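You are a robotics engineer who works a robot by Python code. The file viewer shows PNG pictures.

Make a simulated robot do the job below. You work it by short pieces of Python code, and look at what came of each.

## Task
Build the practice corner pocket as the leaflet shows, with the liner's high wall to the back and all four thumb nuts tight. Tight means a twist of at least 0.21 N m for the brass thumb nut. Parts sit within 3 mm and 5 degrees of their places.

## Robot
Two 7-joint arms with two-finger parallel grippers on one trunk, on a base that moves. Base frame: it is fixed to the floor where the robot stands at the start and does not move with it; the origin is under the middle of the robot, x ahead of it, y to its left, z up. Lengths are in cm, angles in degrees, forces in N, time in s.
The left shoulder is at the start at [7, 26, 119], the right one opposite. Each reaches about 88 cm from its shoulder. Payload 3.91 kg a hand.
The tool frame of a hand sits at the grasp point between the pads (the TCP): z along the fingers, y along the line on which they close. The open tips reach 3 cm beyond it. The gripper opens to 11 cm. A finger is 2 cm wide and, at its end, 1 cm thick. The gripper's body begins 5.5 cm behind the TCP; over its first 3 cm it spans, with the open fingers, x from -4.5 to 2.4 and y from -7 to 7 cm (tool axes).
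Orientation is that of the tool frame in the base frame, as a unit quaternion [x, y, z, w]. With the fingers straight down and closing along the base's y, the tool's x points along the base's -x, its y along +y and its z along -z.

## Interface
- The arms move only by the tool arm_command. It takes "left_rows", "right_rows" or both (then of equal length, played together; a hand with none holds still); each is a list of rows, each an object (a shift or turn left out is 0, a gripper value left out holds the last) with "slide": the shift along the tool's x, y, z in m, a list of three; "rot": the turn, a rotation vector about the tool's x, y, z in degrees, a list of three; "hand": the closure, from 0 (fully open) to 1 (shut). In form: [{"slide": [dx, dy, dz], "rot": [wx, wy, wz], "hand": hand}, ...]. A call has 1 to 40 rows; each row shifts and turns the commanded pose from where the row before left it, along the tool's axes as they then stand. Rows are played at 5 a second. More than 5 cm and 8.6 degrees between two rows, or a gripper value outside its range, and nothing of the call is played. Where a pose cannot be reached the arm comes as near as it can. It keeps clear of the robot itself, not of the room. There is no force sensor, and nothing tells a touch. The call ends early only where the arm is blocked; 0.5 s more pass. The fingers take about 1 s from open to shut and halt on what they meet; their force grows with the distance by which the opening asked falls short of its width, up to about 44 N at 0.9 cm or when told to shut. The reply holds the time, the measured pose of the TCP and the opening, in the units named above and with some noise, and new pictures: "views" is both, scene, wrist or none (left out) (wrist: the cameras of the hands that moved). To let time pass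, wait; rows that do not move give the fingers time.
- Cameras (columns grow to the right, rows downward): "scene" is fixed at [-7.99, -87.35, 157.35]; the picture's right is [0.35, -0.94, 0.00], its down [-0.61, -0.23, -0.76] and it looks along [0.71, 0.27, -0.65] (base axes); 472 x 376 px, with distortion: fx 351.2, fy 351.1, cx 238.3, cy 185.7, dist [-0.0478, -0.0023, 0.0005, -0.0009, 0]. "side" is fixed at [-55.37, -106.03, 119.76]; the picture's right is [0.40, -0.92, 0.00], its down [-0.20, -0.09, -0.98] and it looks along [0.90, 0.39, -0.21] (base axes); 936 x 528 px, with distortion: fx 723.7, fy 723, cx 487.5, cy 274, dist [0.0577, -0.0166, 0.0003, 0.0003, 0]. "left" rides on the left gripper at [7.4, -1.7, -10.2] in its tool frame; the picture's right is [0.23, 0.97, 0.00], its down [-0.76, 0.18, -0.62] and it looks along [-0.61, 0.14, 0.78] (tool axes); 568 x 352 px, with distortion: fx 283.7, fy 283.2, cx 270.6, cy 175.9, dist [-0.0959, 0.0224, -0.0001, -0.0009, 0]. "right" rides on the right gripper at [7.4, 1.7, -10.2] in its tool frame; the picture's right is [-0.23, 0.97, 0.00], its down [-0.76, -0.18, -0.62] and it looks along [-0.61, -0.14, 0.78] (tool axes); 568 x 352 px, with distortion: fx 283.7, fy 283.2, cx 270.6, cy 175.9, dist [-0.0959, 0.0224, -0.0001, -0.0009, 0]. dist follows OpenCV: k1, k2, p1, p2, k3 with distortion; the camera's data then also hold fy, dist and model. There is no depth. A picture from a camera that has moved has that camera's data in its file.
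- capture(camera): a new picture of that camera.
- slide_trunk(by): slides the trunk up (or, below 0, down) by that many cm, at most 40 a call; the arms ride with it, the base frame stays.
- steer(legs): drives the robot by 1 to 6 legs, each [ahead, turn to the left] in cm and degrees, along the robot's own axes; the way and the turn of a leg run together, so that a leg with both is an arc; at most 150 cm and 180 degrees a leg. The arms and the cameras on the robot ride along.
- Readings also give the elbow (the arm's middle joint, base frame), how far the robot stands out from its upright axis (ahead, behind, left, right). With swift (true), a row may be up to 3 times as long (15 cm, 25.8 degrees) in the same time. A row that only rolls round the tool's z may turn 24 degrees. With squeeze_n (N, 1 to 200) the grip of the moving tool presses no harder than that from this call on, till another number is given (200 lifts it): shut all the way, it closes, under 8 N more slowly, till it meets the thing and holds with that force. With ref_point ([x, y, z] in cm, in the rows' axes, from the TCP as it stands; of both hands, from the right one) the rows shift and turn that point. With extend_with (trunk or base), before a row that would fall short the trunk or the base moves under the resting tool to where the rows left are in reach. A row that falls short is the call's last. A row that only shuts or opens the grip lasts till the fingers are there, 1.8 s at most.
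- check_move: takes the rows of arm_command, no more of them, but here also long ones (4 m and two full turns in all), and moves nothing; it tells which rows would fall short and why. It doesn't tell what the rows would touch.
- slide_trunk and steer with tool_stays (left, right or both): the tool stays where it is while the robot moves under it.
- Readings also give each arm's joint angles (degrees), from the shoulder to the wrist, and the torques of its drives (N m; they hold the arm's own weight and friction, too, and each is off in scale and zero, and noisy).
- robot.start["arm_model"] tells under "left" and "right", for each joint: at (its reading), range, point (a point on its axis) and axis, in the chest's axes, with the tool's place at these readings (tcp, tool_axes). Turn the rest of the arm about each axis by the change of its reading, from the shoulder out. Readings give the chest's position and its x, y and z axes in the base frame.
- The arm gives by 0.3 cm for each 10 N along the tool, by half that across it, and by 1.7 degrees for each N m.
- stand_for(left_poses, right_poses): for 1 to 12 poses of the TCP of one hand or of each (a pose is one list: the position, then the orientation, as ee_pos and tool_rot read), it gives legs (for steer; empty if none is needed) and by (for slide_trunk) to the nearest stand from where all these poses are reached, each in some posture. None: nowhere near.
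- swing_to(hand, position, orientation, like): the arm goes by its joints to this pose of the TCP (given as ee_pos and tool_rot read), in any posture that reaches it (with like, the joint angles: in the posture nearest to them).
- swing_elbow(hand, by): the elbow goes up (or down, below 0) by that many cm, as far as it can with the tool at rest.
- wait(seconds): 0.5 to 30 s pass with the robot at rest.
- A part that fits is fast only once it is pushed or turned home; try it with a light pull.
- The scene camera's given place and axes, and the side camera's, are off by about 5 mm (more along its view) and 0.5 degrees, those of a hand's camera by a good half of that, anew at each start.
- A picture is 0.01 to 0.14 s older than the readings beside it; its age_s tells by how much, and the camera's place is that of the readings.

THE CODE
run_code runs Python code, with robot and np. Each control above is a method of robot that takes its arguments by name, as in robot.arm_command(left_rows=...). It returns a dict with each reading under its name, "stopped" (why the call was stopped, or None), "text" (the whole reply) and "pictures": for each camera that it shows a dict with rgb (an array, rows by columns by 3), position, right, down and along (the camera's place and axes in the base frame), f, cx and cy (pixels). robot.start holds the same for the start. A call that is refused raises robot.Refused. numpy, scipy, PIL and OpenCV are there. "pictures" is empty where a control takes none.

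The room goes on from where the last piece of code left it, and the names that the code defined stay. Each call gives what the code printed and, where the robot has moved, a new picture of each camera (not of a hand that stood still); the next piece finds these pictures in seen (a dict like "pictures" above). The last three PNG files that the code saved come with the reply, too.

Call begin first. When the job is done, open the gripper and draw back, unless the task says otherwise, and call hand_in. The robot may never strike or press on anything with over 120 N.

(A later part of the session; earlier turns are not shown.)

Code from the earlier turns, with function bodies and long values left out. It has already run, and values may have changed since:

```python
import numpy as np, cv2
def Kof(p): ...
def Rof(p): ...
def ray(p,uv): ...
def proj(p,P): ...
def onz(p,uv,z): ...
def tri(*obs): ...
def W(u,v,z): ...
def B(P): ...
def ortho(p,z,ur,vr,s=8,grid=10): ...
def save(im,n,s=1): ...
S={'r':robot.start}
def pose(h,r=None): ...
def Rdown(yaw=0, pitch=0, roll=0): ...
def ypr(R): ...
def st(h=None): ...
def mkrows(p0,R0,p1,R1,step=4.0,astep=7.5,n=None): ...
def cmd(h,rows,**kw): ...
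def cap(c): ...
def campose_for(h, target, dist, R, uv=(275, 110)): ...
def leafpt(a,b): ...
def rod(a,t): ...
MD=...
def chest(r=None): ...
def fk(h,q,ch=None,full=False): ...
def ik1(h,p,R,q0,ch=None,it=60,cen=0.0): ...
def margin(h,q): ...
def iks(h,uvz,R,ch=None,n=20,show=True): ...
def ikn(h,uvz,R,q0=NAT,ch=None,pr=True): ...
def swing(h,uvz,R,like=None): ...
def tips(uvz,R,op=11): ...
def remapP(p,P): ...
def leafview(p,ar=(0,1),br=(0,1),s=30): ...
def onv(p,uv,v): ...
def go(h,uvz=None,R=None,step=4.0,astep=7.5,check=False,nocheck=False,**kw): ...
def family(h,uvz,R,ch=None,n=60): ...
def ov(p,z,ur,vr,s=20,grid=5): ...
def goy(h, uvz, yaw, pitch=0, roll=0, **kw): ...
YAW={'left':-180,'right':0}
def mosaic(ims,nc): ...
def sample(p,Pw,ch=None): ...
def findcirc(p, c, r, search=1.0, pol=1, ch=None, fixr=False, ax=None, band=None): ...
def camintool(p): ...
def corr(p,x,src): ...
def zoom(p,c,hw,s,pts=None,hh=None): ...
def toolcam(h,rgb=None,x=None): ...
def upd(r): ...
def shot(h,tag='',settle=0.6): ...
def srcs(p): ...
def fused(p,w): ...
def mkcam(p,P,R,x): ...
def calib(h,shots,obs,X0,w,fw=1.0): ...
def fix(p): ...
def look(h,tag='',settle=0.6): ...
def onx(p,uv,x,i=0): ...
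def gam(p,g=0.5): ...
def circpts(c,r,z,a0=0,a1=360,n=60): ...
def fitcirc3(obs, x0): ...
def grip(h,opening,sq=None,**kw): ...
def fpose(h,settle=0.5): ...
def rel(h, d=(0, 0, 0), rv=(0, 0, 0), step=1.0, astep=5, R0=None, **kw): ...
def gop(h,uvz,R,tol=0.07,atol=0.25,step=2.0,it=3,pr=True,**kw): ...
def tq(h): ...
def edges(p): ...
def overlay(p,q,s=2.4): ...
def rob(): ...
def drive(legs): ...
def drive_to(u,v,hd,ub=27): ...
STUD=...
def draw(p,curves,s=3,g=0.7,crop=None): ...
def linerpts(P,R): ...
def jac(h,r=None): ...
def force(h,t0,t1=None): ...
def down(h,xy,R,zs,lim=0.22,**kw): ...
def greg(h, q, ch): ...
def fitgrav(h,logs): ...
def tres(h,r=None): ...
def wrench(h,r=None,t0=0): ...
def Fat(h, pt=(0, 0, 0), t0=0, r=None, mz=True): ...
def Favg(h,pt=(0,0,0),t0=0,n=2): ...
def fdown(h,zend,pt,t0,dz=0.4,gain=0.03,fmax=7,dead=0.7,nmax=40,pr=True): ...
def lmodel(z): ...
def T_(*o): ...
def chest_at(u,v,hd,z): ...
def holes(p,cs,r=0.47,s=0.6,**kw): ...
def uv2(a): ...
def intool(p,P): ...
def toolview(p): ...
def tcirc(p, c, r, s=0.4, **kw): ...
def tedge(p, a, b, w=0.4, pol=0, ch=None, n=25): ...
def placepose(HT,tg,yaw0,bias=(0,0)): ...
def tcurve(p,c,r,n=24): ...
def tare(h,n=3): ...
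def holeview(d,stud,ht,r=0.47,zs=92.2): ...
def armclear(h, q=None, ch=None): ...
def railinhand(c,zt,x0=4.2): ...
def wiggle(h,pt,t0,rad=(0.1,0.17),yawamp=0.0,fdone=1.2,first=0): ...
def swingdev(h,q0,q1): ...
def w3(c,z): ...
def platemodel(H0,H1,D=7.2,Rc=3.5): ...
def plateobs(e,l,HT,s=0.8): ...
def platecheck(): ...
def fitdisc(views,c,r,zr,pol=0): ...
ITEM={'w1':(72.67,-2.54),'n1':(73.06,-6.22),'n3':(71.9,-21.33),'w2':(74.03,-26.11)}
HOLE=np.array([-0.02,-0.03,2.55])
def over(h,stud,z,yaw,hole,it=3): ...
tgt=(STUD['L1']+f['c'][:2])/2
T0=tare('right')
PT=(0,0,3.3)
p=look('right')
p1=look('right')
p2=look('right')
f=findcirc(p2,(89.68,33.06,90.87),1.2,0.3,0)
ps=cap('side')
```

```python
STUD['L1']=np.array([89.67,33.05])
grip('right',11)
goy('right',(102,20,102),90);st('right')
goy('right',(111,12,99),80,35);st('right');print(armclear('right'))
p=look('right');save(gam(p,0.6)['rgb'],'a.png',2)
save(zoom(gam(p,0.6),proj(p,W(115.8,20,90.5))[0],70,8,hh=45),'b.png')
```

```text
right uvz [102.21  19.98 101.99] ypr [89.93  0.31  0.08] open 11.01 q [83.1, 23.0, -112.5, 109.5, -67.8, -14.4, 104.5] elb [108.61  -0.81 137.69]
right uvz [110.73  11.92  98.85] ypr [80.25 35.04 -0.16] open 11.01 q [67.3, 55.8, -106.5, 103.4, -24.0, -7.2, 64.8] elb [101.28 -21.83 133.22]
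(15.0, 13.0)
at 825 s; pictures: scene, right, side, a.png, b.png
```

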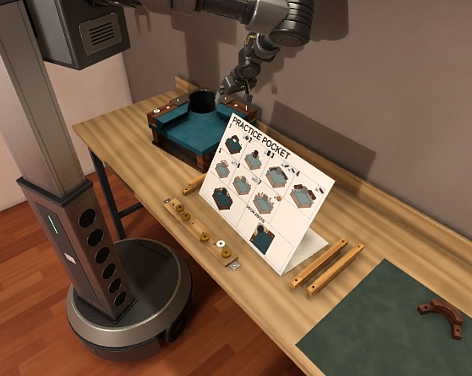

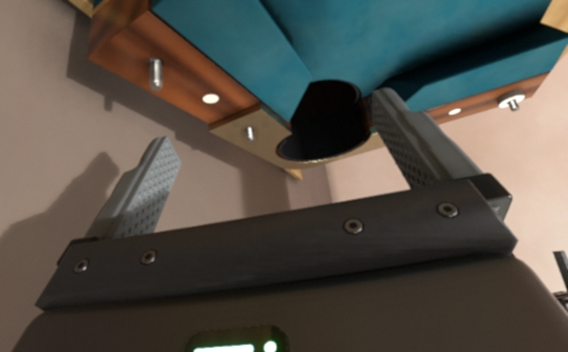

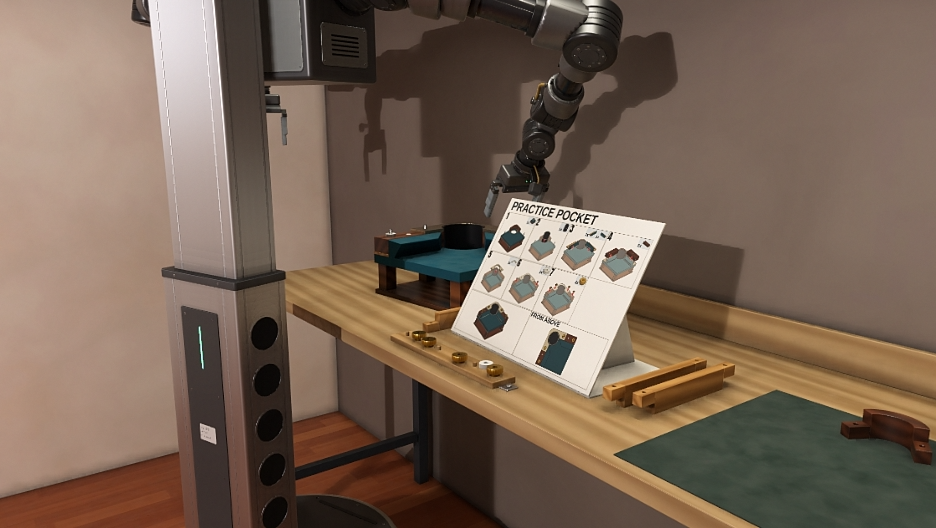

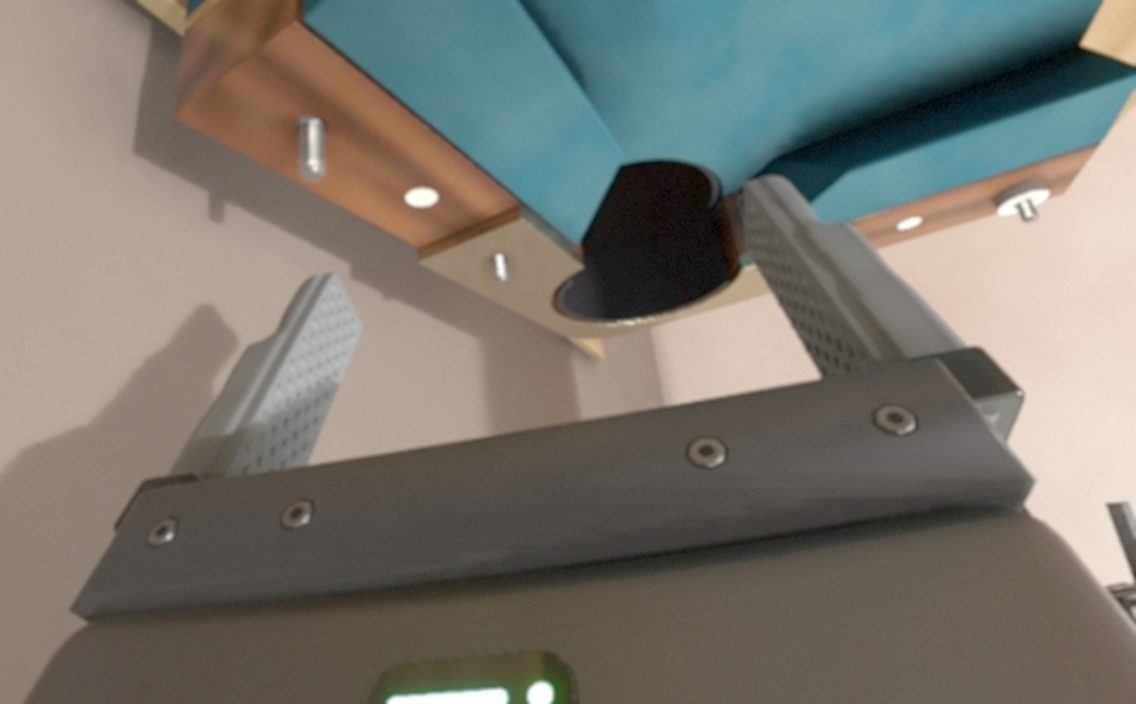

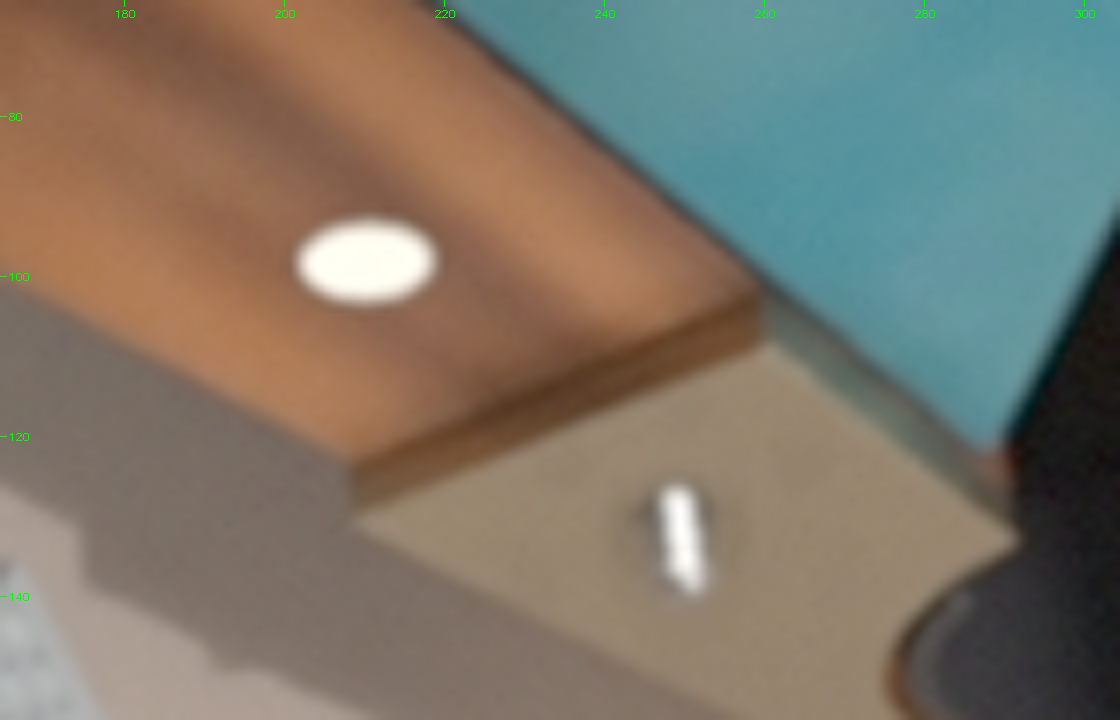

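```python
goy('right',(108,15,101),60,0);grip('right',4.6)
goy('right',(115,12.5,98.5),20);st('right');print(armclear('right'))
pB=[look('right')]
goy('right',(114,22,98.5),30);st('right');print(armclear('right'))
pB.append(look('right'))
for p,k in zip(pB,('B1','B2')):
    f=findcirc(p,(*STUD[k],92.1),0.3,0.25,0);print(k,f)
save(np.hstack([draw(p,[circpts(STUD[k],0.3,92.1,n=10),circpts(STUD[k],0.47,90.07 if k=='B1' else 90.9,n=12)],8,0.7,(proj(p,W(*STUD[k],91))[0][0]-35,proj(p,W(*STUD[k],91))[0][1]-35,proj(p,W(*STUD[k],91))[0][0]+35,proj(p,W(*STUD[k],91))[0][1]+35))[:555,:555] for p,k in zip(pB,('B1','B2'))]),'a.png')
print(MD['right']['rng'])
def toRack():
    goy('right',(96,21,101),120);drive([[-22,0]]);goy('right',(73,2,95),90);st('right')
toRack()
```

```text
right uvz [115.07  12.39  98.65] ypr [20.05  0.23  0.02] open 4.56 q [76.9, 33.3, -105.2, 84.5, -66.5, -8.9, 140.5] elb [107.71  -7.66 135.08]
(22.8, 7.2)
right uvz [113.88  22.29  98.42] ypr [29.69 -0.11  0.  ] open 4.56 q [77.4, 19.3, -106.0, 75.8, -67.7, -6.7, 136.7] elb [107.91   1.67 134.34]
(29.8, 8.6)
B1 {'c': array([117.39,  12.15,  92.1 ]), 'r': np.float64(0.36069758978588257), 'uv': array([260.37, 132.17]), 'res': 0.014401788686841333, 'n': 48}
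B2 {'c': array([115.83,  23.05,  92.1 ]), 'r': np.float64(0.324854927085), 'uv': array([271.21, 131.87]), 'res': 0.0264622734167016, 'n': 48}
[[ -66.  170.]
 [ -23.  147.]
 [-147.  147.]
 [   2.  144.]
 [ -84.   84.]
 [-115.  115.]
 [-172.  172.]]
robot (array([34.72, 13.55]), np.float64(19.532026298838485))
right uvz [72.96  1.92 95.3 ] ypr [90.08 -0.31 -0.08] open 4.56 q [72.8, 33.2, -121.8, 122.5, -61.2, -33.6, 104.4] elb [ 85.56 -15.8  131.54]
at 843 s; pictures: scene, right, left, side, a.png
```

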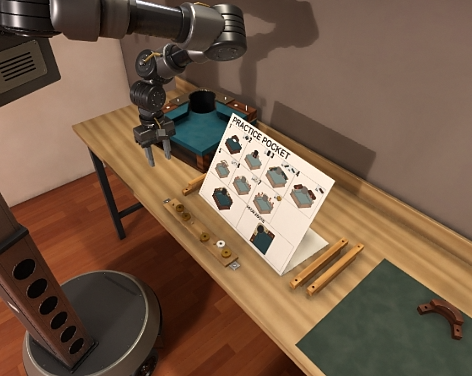

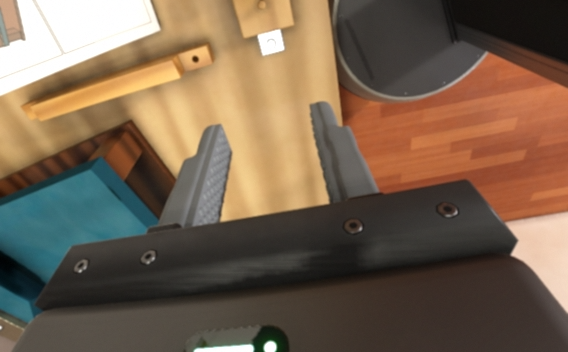

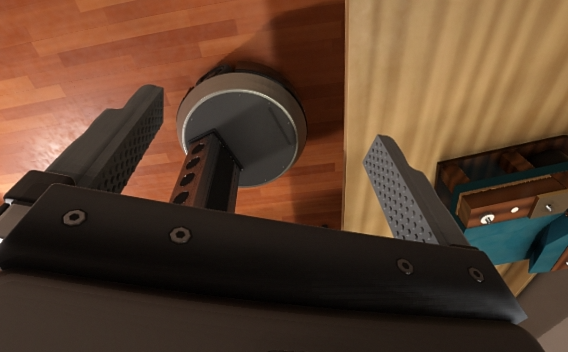

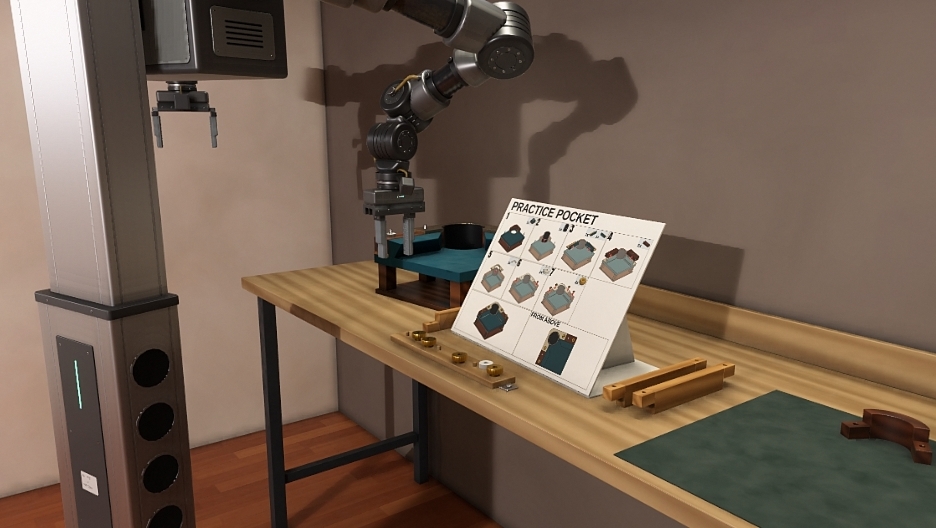

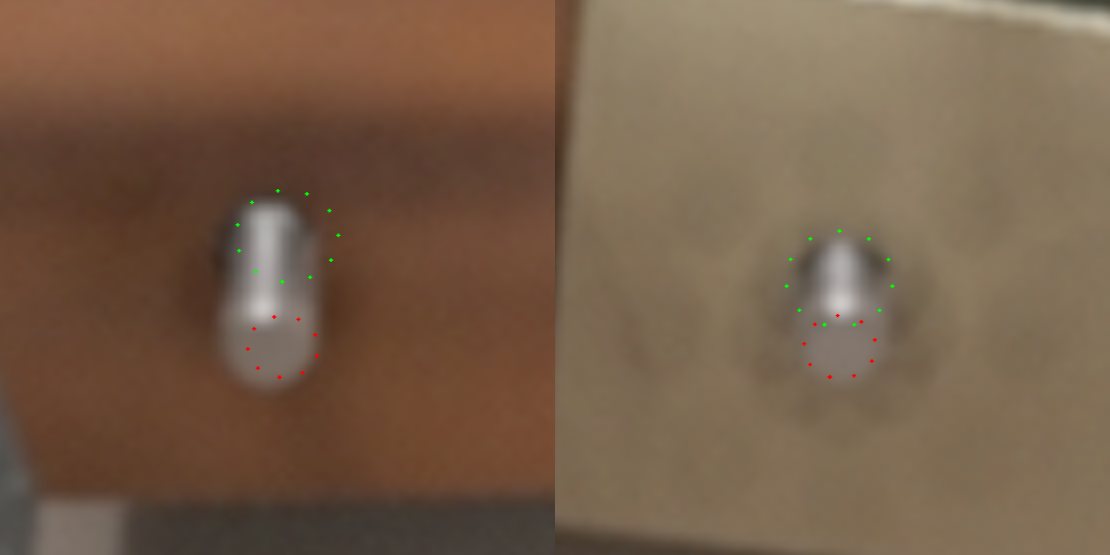

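```python
STUD['B1']=np.array([117.42,12.15]);STUD['B2']=np.array([115.83,23.03])
grip('right',3.6,sq=20)
goy('right',(72.5,-10,88),90);goy('right',(*ITEM['w2'],84),110);st('right');print(armclear('right'))
gop('right',(*ITEM['w2'],82.0),Rdown(110),it=2)
p=S['last'];f=findcirc(p,(*ITEM['w2'],77.78),1.2,0.3,0);print(f, intool(p,W(*f['c'])))
def fingerprint(p,ztip,o):
    cs=[]
    for s_ in (1,-1):
        c=[(-1,o/2),(1,o/2),(1,o/2+1),(-1,o/2+1),(-1,o/2)]
        pts=np.concatenate([np.linspace(a,b,8) for a,b in zip(c[:-1],c[1:])])
        P=np.array([p['tcp']+p['Rt']@np.array([x,s_*y,0]) for x,y in pts]);P[:,2]=ztip;cs.append(P)
    return cs
save(draw(p,fingerprint(p,77.3,3.6)+fingerprint(p,77.3,2.4),5,0.9,(170,40,370,200)),'a.png')
```

```text
right uvz [ 73.89 -25.98  83.65] ypr [110.08   0.48   0.04] open 3.61 q [50.0, 68.3, -122.9, 97.3, -19.8, -20.2, 19.0] elb [ 72.48 -37.06 131.4 ]
(22.4, 47.7)
gop right [ 73.97 -26.07  82.06] [109.94  -0.32   0.14] err [ 0.06 -0.04 -0.06] 2
{'c': array([ 74.02, -26.08,  77.78]), 'r': np.float64(1.214434187004671), 'uv': array([267.27, 118.61]), 'res': 0.009404642153918008, 'n': 48} [ 0.   -0.05  4.28]
at 849 s; pictures: scene, right, side, a.png
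```

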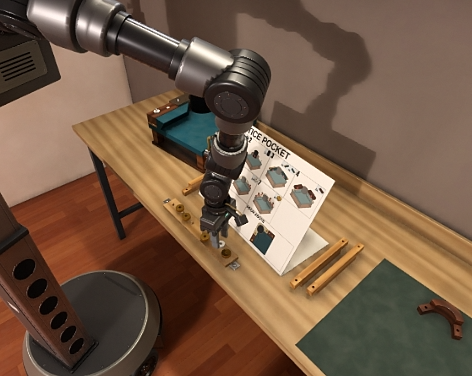

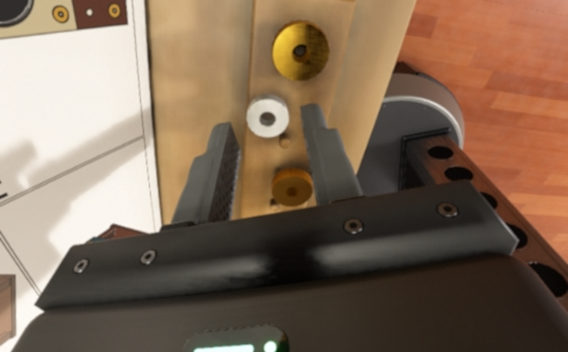

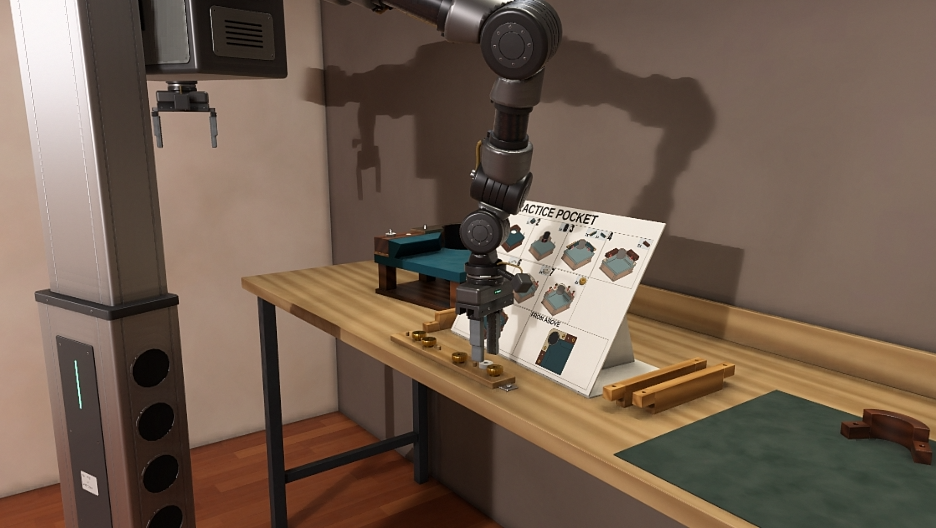

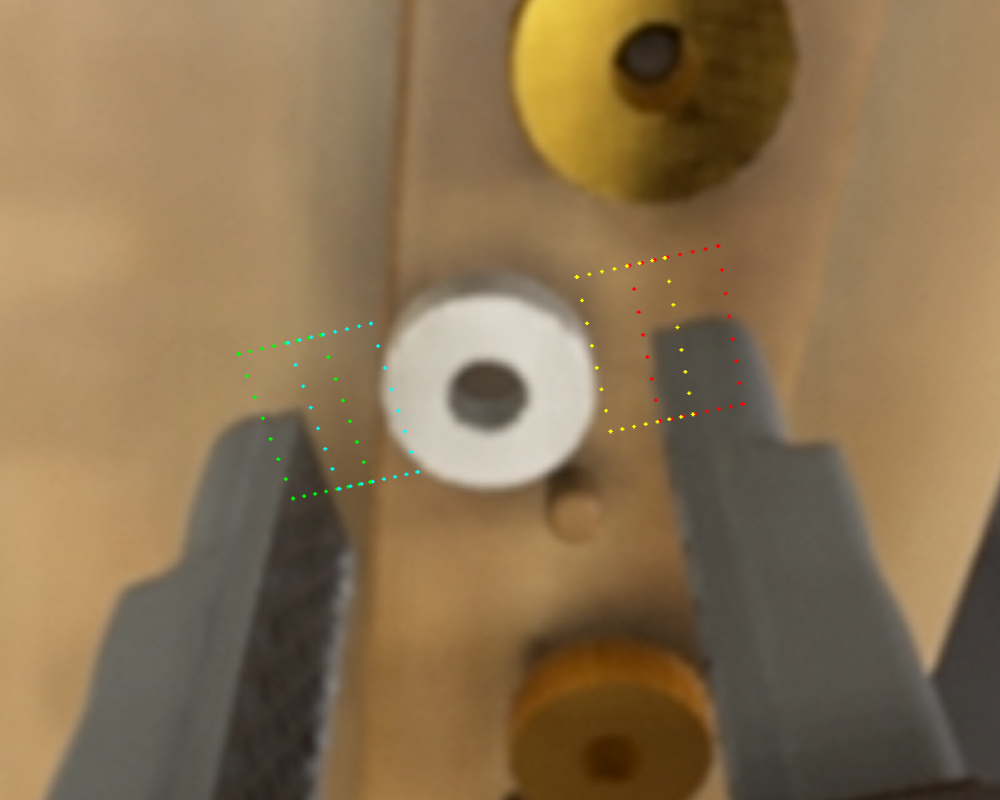

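```python
T0=tare('right');PT=(0,0,3)
rel('right',(0.03,-0.02,-1.25))
print(fdown('right',80.3,PT,T0,dz=0.25,fmax=2.5))
grip('right',0,sq=20); print(Favg('right',PT,T0), S['r']['right_opening'])
P,R=fpose('right');print(B(P))
rel('right',(0,0,0.5));print(Favg('right',PT,T0,1))
rel('right',(0,0,4),step=2)
p=look('right');f=tcirc(p,(0,0,2.55),1.2,0.4,pol=0);g=tcirc(p,f['t'],0.43,0.2,pol=0);print(f,g,S['r']['right_opening'])
save(zoom(p,(270,140),110,5,hh=80),'a.png')
```

```text
[ 73.97 -26.17  80.83] [109.92  -0.34   0.14] F [ 0.01  0.17 -1.99  0.09]
[ 74.09 -26.09  80.57] [109.92  -0.34   0.14] F [-0.1   0.04 -0.3   0.03]
[ 74.11 -26.15  80.34] [109.92  -0.34   0.14] F [-0.14  0.1  -0.3  -0.01]
end
[-0.14  0.02  0.7   0.01] 2.29
[ 74.08 -25.98  80.34]
[-0.17 -0.08  1.45  0.04]
{'c': array([-0.05, -0.07,  2.55]), 'r': np.float64(1.1725446466475045), 'uv': array([267.84, 135.11]), 'res': 0.019335220947653164, 'n': 48, 't': array([-0.08, -0.03,  2.55])} {'c': array([-0.03, -0.04,  2.55]), 'r': np.float64(0.45962658057547184), 'uv': array([267.85, 134.56]), 'res': 0.0094104227951885, 'n': 48, 't': array([-0.05, -0.02,  2.55])} 2.29
at 859 s; pictures: scene, right, side, a.png
```

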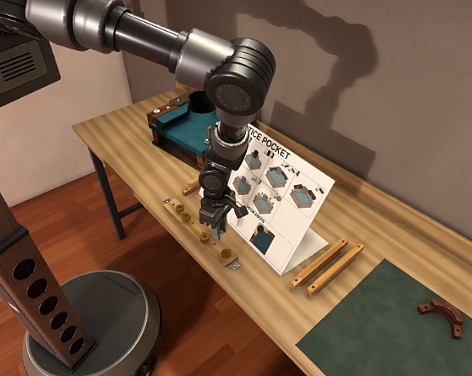

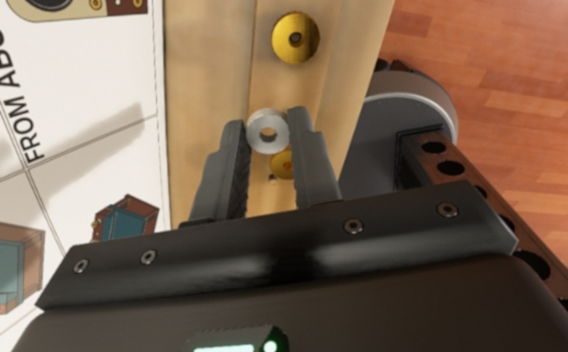

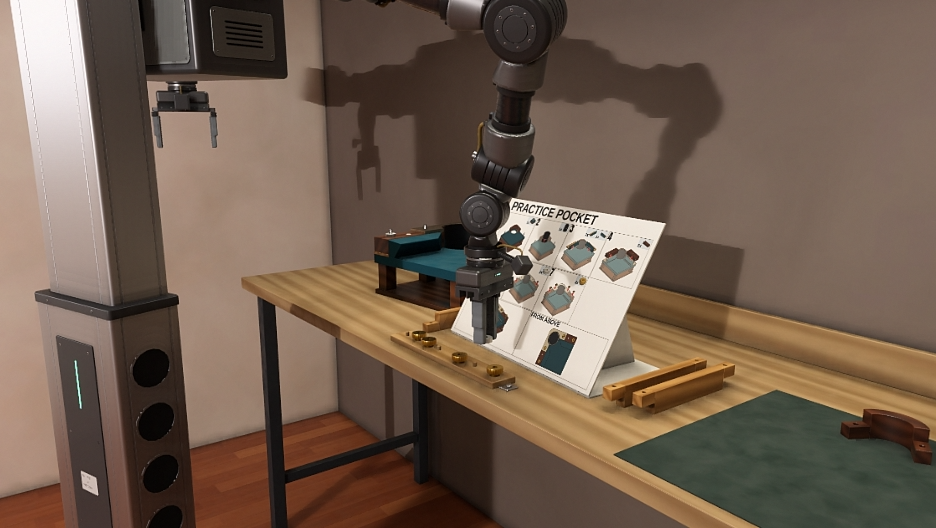

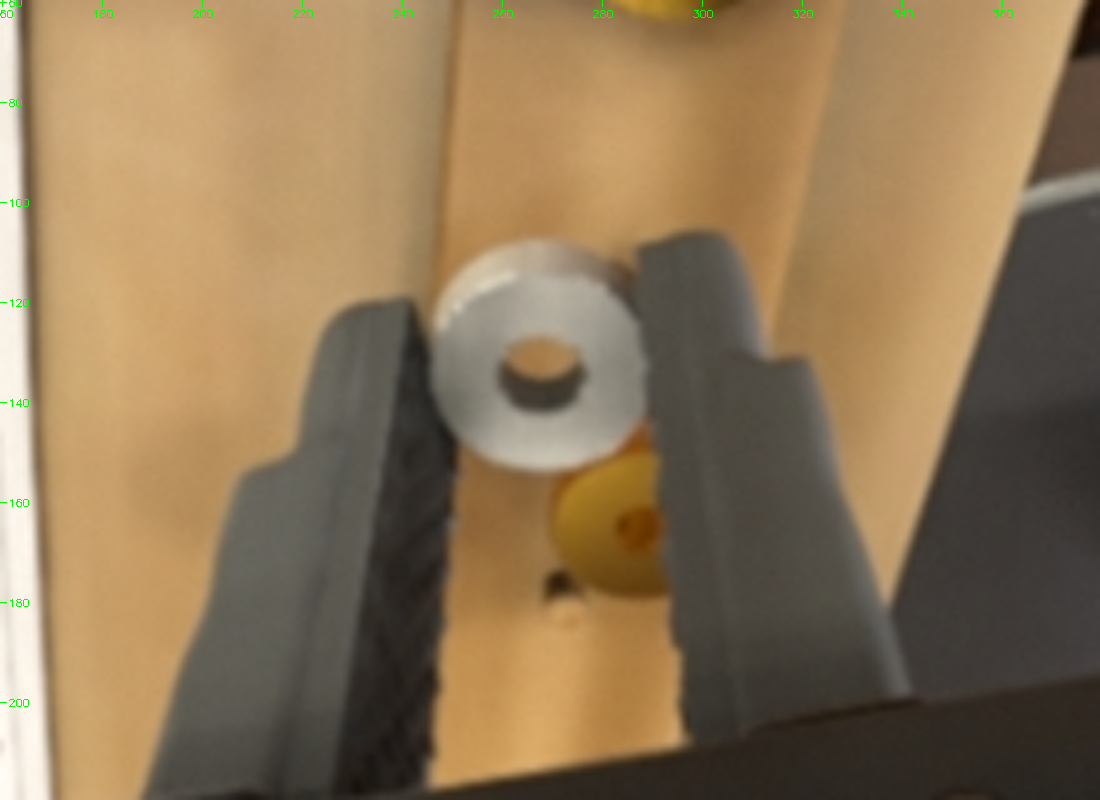

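```python
HOLE=np.array([-0.05,-0.02,2.55])
def toStuds():
    goy('right',(72.5,-10,89),90);goy('right',(73,2,95),90);goy('right',(74,15,100),120);drive([[22,0]]);st('right')
toStuds()
goy('right',(108,15,100),50);goy('right',(115,12.15,97.5),15);st('right')
T0=tare('right');PT=(0,0,3.3)
for u in (116,116.6,117.0,117.42):
    goy('right',(u,12.15,97.5),15);F=Favg('right',(0,0,-12),T0);print(u,F,armclear('right'))
    if abs(F[0])>3: break
p=look('right');save(gam(p,0.7)['rgb'],'a.png',2)
```

```text
robot (array([55.5 , 20.89]), np.float64(19.409571175907423))
right uvz [ 94.95  22.56 100.01] ypr [119.49   0.     0.16] open 2.29 q [79.3, 14.5, -113.6, 114.6, -70.0, -20.1, 88.5] elb [107.6    4.28 135.04]
right uvz [114.97  12.18  97.4 ] ypr [15.11 -0.01  0.11] open 2.29 q [74.5, 32.8, -103.2, 82.2, -66.8, -10.0, 143.2] elb [107.01  -7.31 133.21]
116 [0.02 0.23 0.47 0.02] (23.4, 6.4)
116.6 [-0.25  0.07  0.8   0.02] (23.8, 5.8)
117.0 [0.03 0.13 0.15 0.01] (24.1, 5.4)
117.42 [0.02 0.17 0.54 0.04] (24.4, 5.1)
at 881 s; pictures: scene, right, left, side, a.png
```

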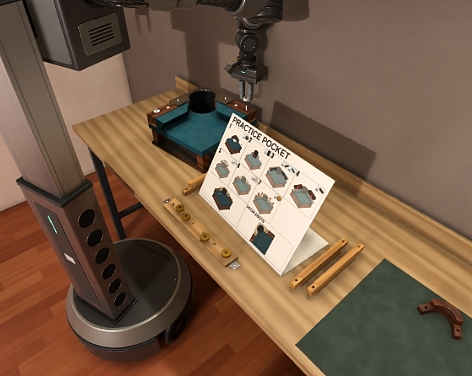

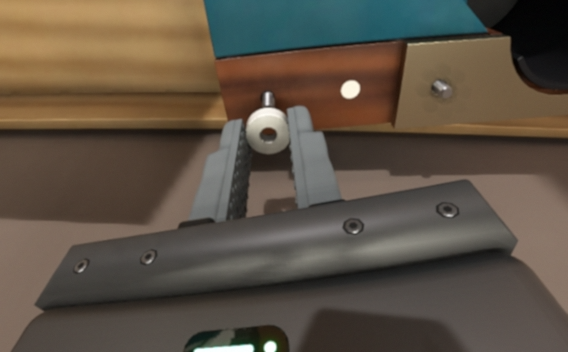

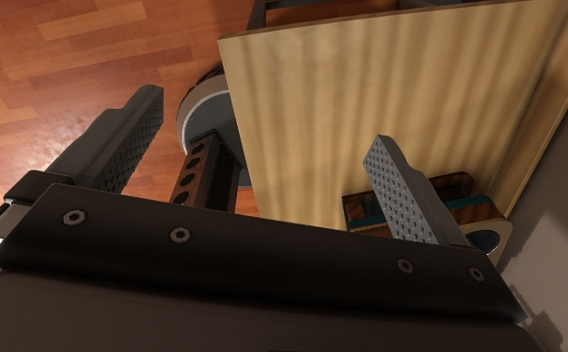

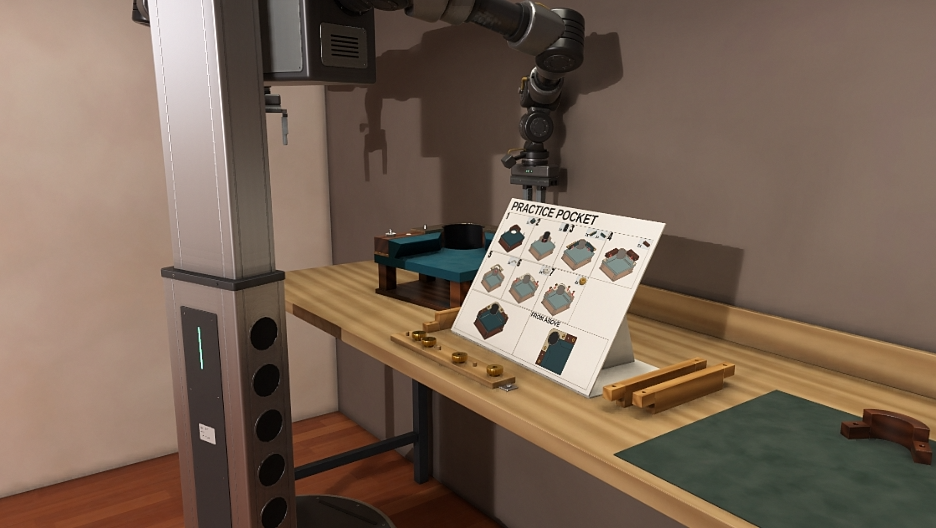

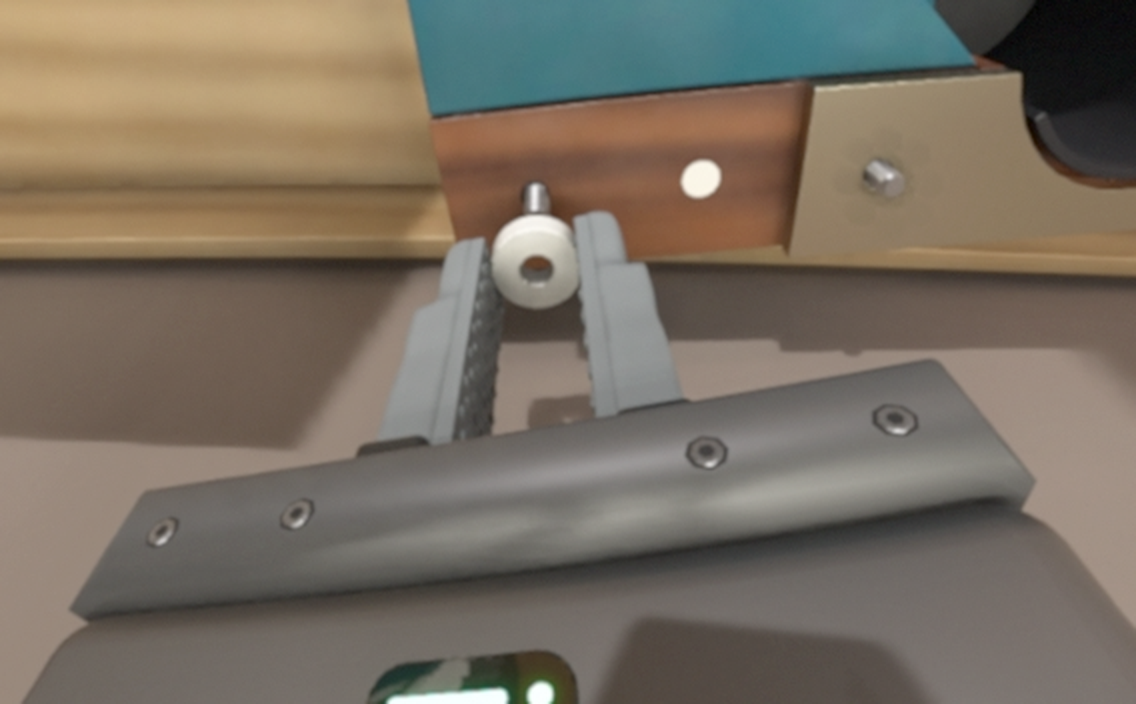

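```python
over('right',STUD['B1'],96.0,15,HOLE)
T0=tare('right');PT=(0,0,3.3)
r=fdown('right',94.6,PT,T0,dz=0.25,fmax=2.5);print(r)
if r=='end': print(fdown('right',93.1,PT,T0,dz=0.22,fmax=2.5))
p=look('right');print(B(p['tcp']));save(zoom(gam(p,0.8),(270,125),70,7,hh=55),'a.png')
```

```text
gop right [117.36  12.17  96.  ] [14.96  0.35 -0.35] err [ 0.   -0.01  0.  ] 3
[117.37  12.13  95.97] [14.98  0.38 -0.3 ] F [-0.08 -0.07  0.41  0.01]
[117.33  12.16  95.71] [14.98  0.38 -0.3 ] F [0.05 0.05 0.07 0.02]
[117.44  12.16  95.35] [14.98  0.38 -0.3 ] F [-0.07  0.04  0.03 -0.01]
[117.37  12.14  95.05] [14.98  0.38 -0.3 ] F [-0.    0.02  0.04 -0.01]
[117.49  12.17  94.86] [14.99  0.5  -0.29] F [ 1.86  1.65  0.17 -0.01]
[117.48  12.11  94.67] [14.86  0.38 -0.3 ] F [ 1.93  1.59  0.82 -0.02]
[117.51  12.2   94.48] [14.86  0.27 -0.31] F [ 0.27  0.34 -0.49  0.01]
end
[117.55  12.19  94.53] [14.86  0.27 -0.31] F [ 0.19  0.06 -0.74 -0.  ]
[117.48  12.11  94.4 ] [14.86  0.27 -0.31] F [-0.01 -0.03 -0.1  -0.04]
[117.43  12.14  94.13] [14.86  0.27 -0.31] F [ 0.18  0.01  0.07 -0.  ]
[117.5   12.14  93.97] [14.86  0.27 -0.31] F [ 0.05 -0.01  0.09  0.01]
[117.43  12.08  93.77] [14.86  0.27 -0.31] F [ 0.03 -0.08 -0.39 -0.  ]
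[117.4   12.14  93.46] [14.99  0.38 -0.3 ] F [ 1.04 -0.4   0.01 -0.01]
[117.35  12.17  93.32] [14.99  0.26 -0.2 ] F [ 0.23 -0.23  0.49  0.02]
[117.42  12.15  93.32] [14.86  0.27 -0.31] F [-0.33 -0.96  7.26 -0.02]
contact
[117.48  12.17  93.35]
at 902 s; pictures: scene, right, side, a.png
```

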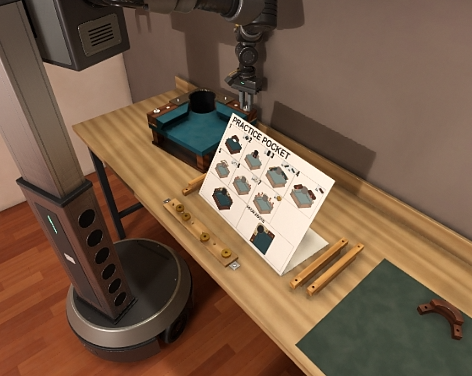

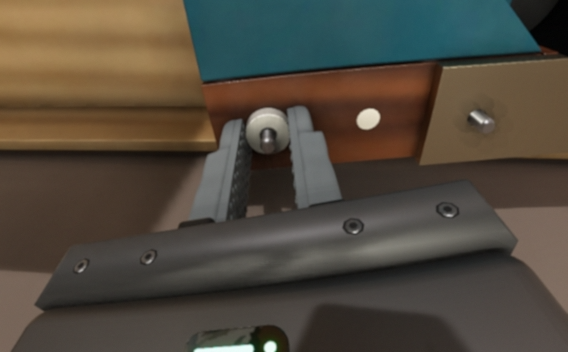

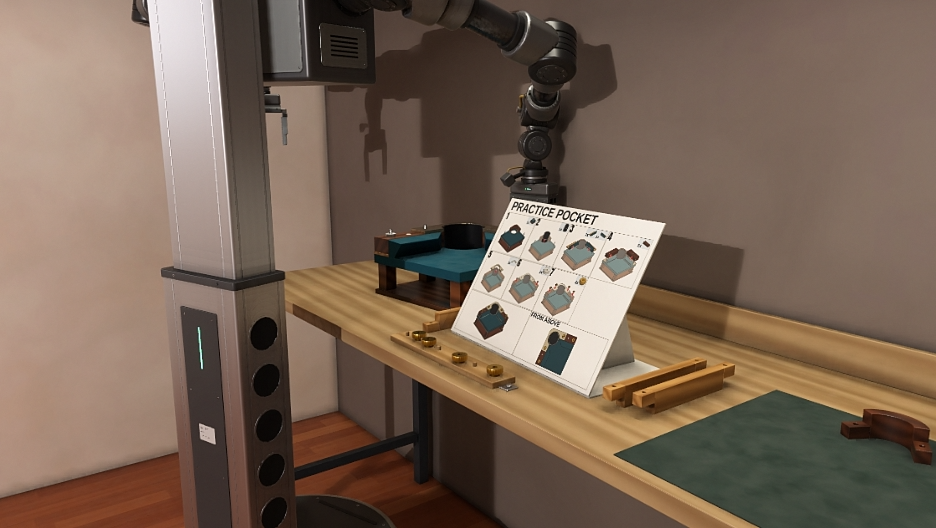

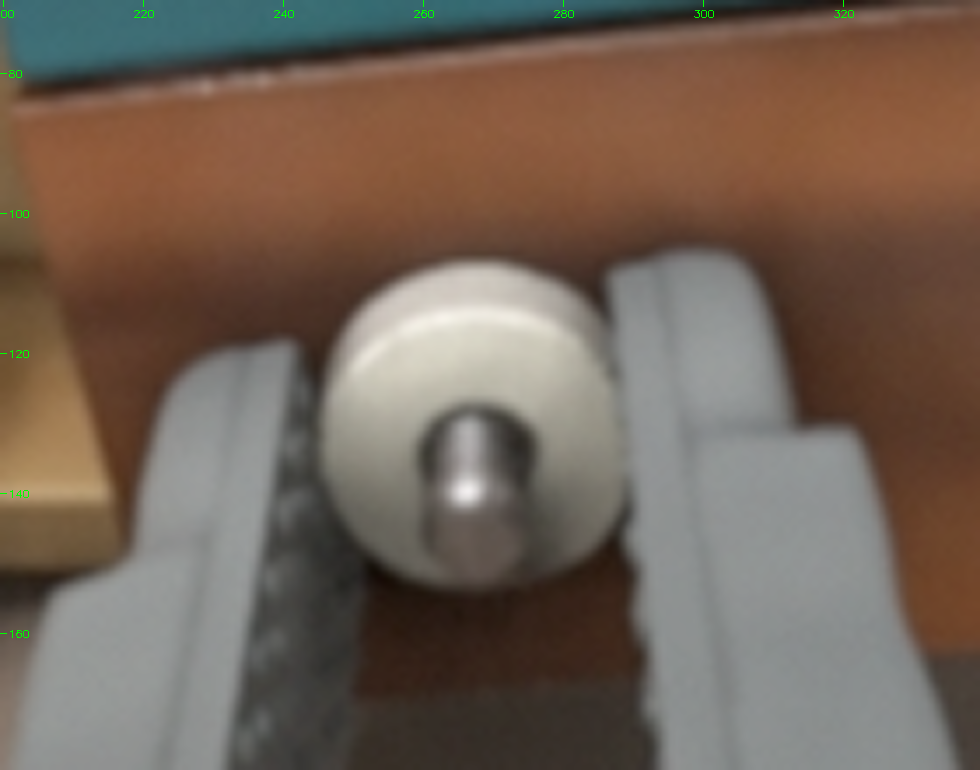

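```python
rel('right',(0,0,0.2));grip('right',3.8);rel('right',(0,0,4),step=2)
p1=look('right');f=findcirc(p1,(*STUD['B1'],90.87),1.2,0.3,0);print(f)
goy('right',(111,13,100),30);p2=look('right');f=findcirc(p2,(*STUD['B1'],90.87),1.2,0.3,0);print(f)
save(np.hstack([zoom(gam(p,0.8),proj(p,W(*STUD['B1'],91))[0],45,7) for p in (p1,p2)]),'a.png')
toRack()
grip('right',4.0,sq=20)
goy('right',(*ITEM['n1'],85),90)
gop('right',(*ITEM['n1'],82.5),Rdown(90),it=2)
p=S['last'];f=findcirc(p,(*ITEM['n1'],78.4),1.37,0.3,0);print(f, intool(p,W(*f['c'])))
save(draw(p,fingerprint(p,77.6,4.0)+fingerprint(p,77.6,2.8),5,0.8,(170,40,370,200)),'b.png')
ps=cap('side'); save(zoom(gam(ps,0.8),(425,335),30,14,hh=22),'c.png')
```

```text
{'c': array([117.45,  12.13,  90.87]), 'r': np.float64(1.2779851701916658), 'uv': array([270.02,  98.85]), 'res': 0.04429166760641734, 'n': 48}
{'c': array([117.48,  12.21,  90.87]), 'r': np.float64(1.2250369712425189), 'uv': array([239.48, 159.05]), 'res': 0.021099693016685128, 'n': 48}
robot (array([34.95, 13.75]), np.float64(19.380367950035875))
right uvz [72.98  1.97 95.33] ypr [90.02  0.1  -0.06] open 3.76 q [70.9, 34.4, -118.1, 123.3, -64.1, -34.2, 104.2] elb [ 85.27 -16.29 130.85]
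gop right [72.98 -6.22 82.49] [89.78  0.3   0.26] err [0.08 0.   0.01] 2
{'c': array([73.03, -6.2 , 78.4 ]), 'r': np.float64(1.3513059361536972), 'uv': array([267.06, 120.3 ]), 'res': 0.00944087522752124, 'n': 48} [-0.   -0.07  4.09]
at 920 s; pictures: scene, right, left, side, a.png, b.png, c.png
```

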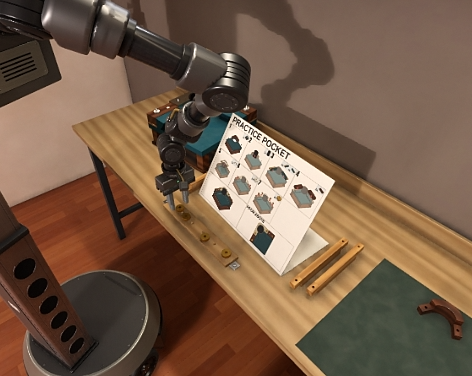

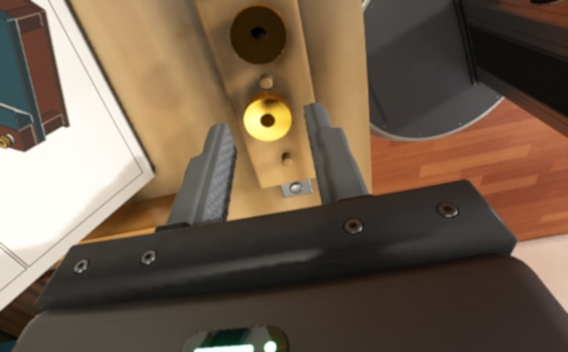

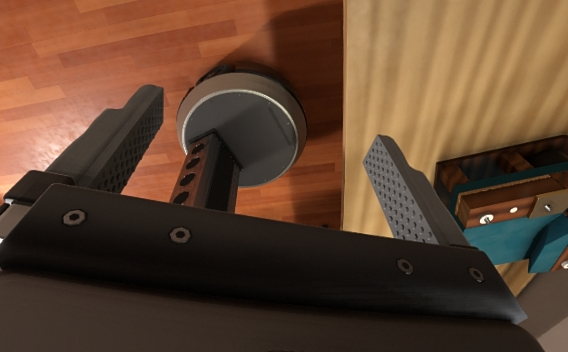

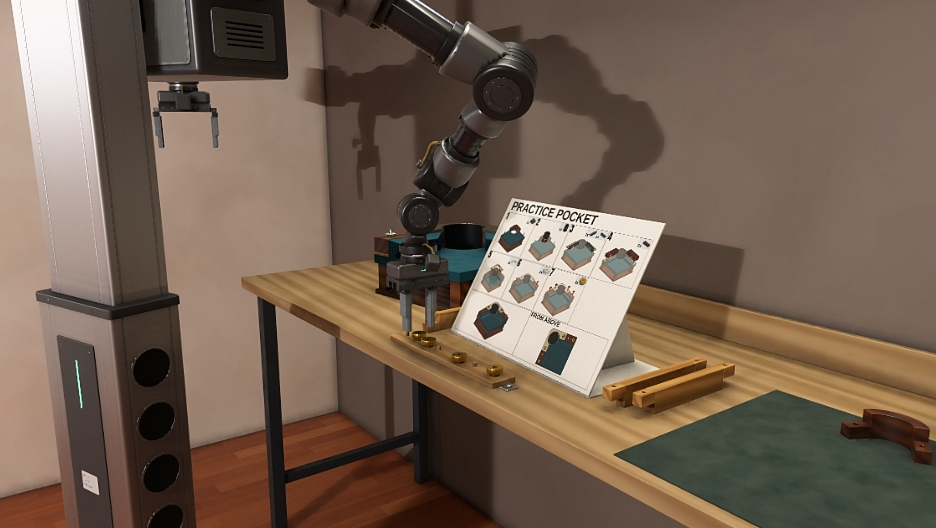

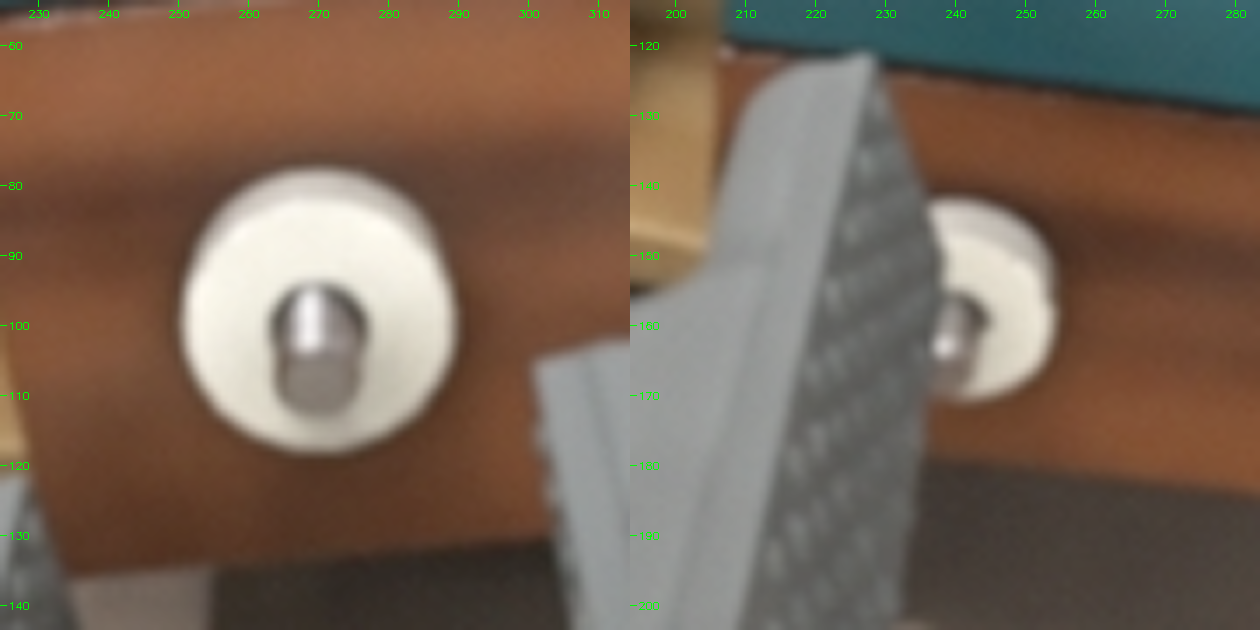

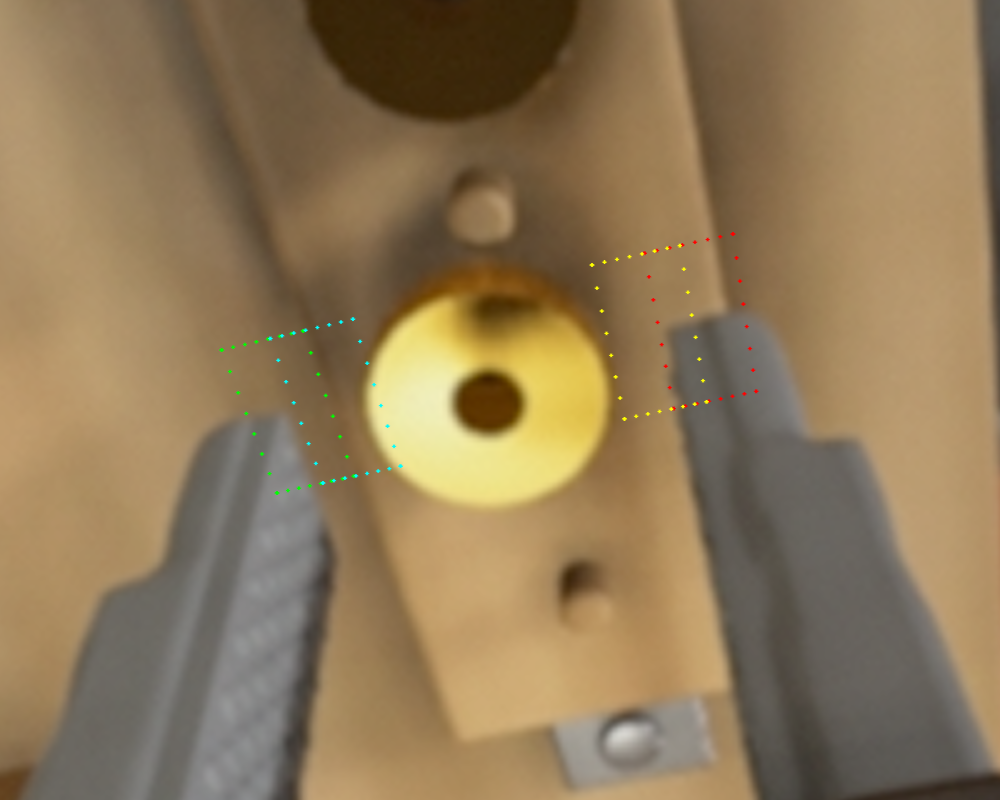

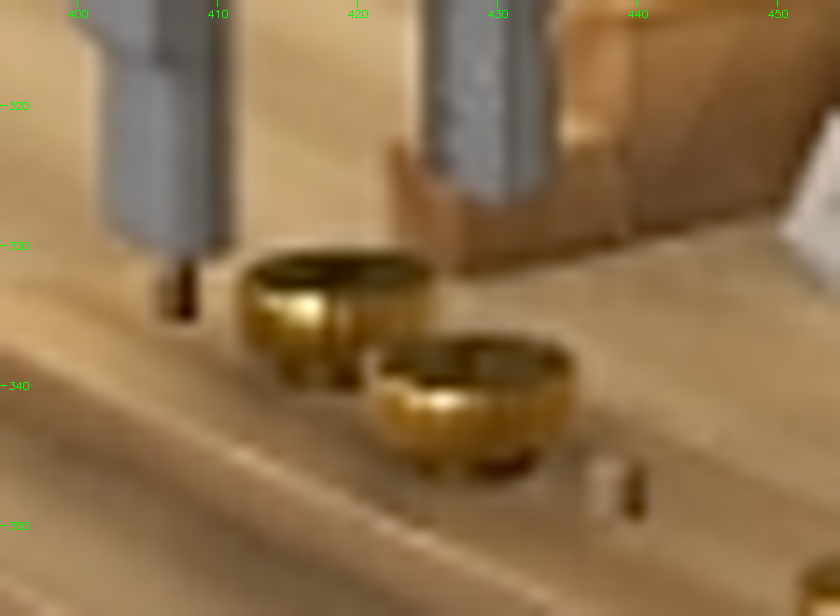

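```python
STUD['B1']=np.array([117.45,12.15])
def graspnut(name,yaw,zt=80.5):
    p=S['last'];f=findcirc(p,(*ITEM[name],78.4),1.37,0.3,0);e=f['c']-B(p['tcp'])
    T0=tare('right');PT=(0,0,3)
    rel('right',(e[0],e[1],zt+0.5-B(p['tcp'])[2]))
    print(fdown('right',zt,PT,T0,dz=0.25,fmax=2.5))
    grip('right',0,sq=20); print(Favg('right',PT,T0), S['r']['right_opening'])
    P,R=fpose('right');print(B(P));zz=B(P)[2]-78.4
    rel('right',(0,0,0.4));print(Favg('right',PT,T0,1));rel('right',(0,0,0.4));print(Favg('right',PT,T0,1))
    rel('right',(0,0,4),step=2)
    p=look('right');f=tcirc(p,(0,0,zz),1.37,0.3,pol=0);g=tcirc(p,f['t'],0.41,0.2,pol=0);print(f['t'],f['r'],g['t'],g['r'],S['r']['right_opening'])
    return p,f,g
p,f,g=graspnut('n1',90)
save(zoom(gam(p,0.7),(270,135),70,7,hh=55),'a.png')
ps=cap('side'); save(zoom(gam(ps,0.8),(420,308),30,14,hh=22),'c.png')
```

```text
[73.16 -6.16 80.83] [89.77  0.27  0.24] F [-0.    0.17 -0.66  0.  ]
[73.12 -6.11 80.54] [89.83  0.27  0.24] F [-0.06  0.01  0.22 -0.01]
end
[-0.12 -0.28  0.46 -0.01] 2.67
[73.11 -6.03 80.58]
[-0.01 -0.07 -0.   -0.  ]
[ 0.04 -0.05  0.   -0.03]
[ 0.08 -0.02  2.18] 1.330098171046444 [ 0.08 -0.02  2.18] 0.4038125950652377 2.67
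at 930 s; pictures: scene, right, side, a.png, c.png
```

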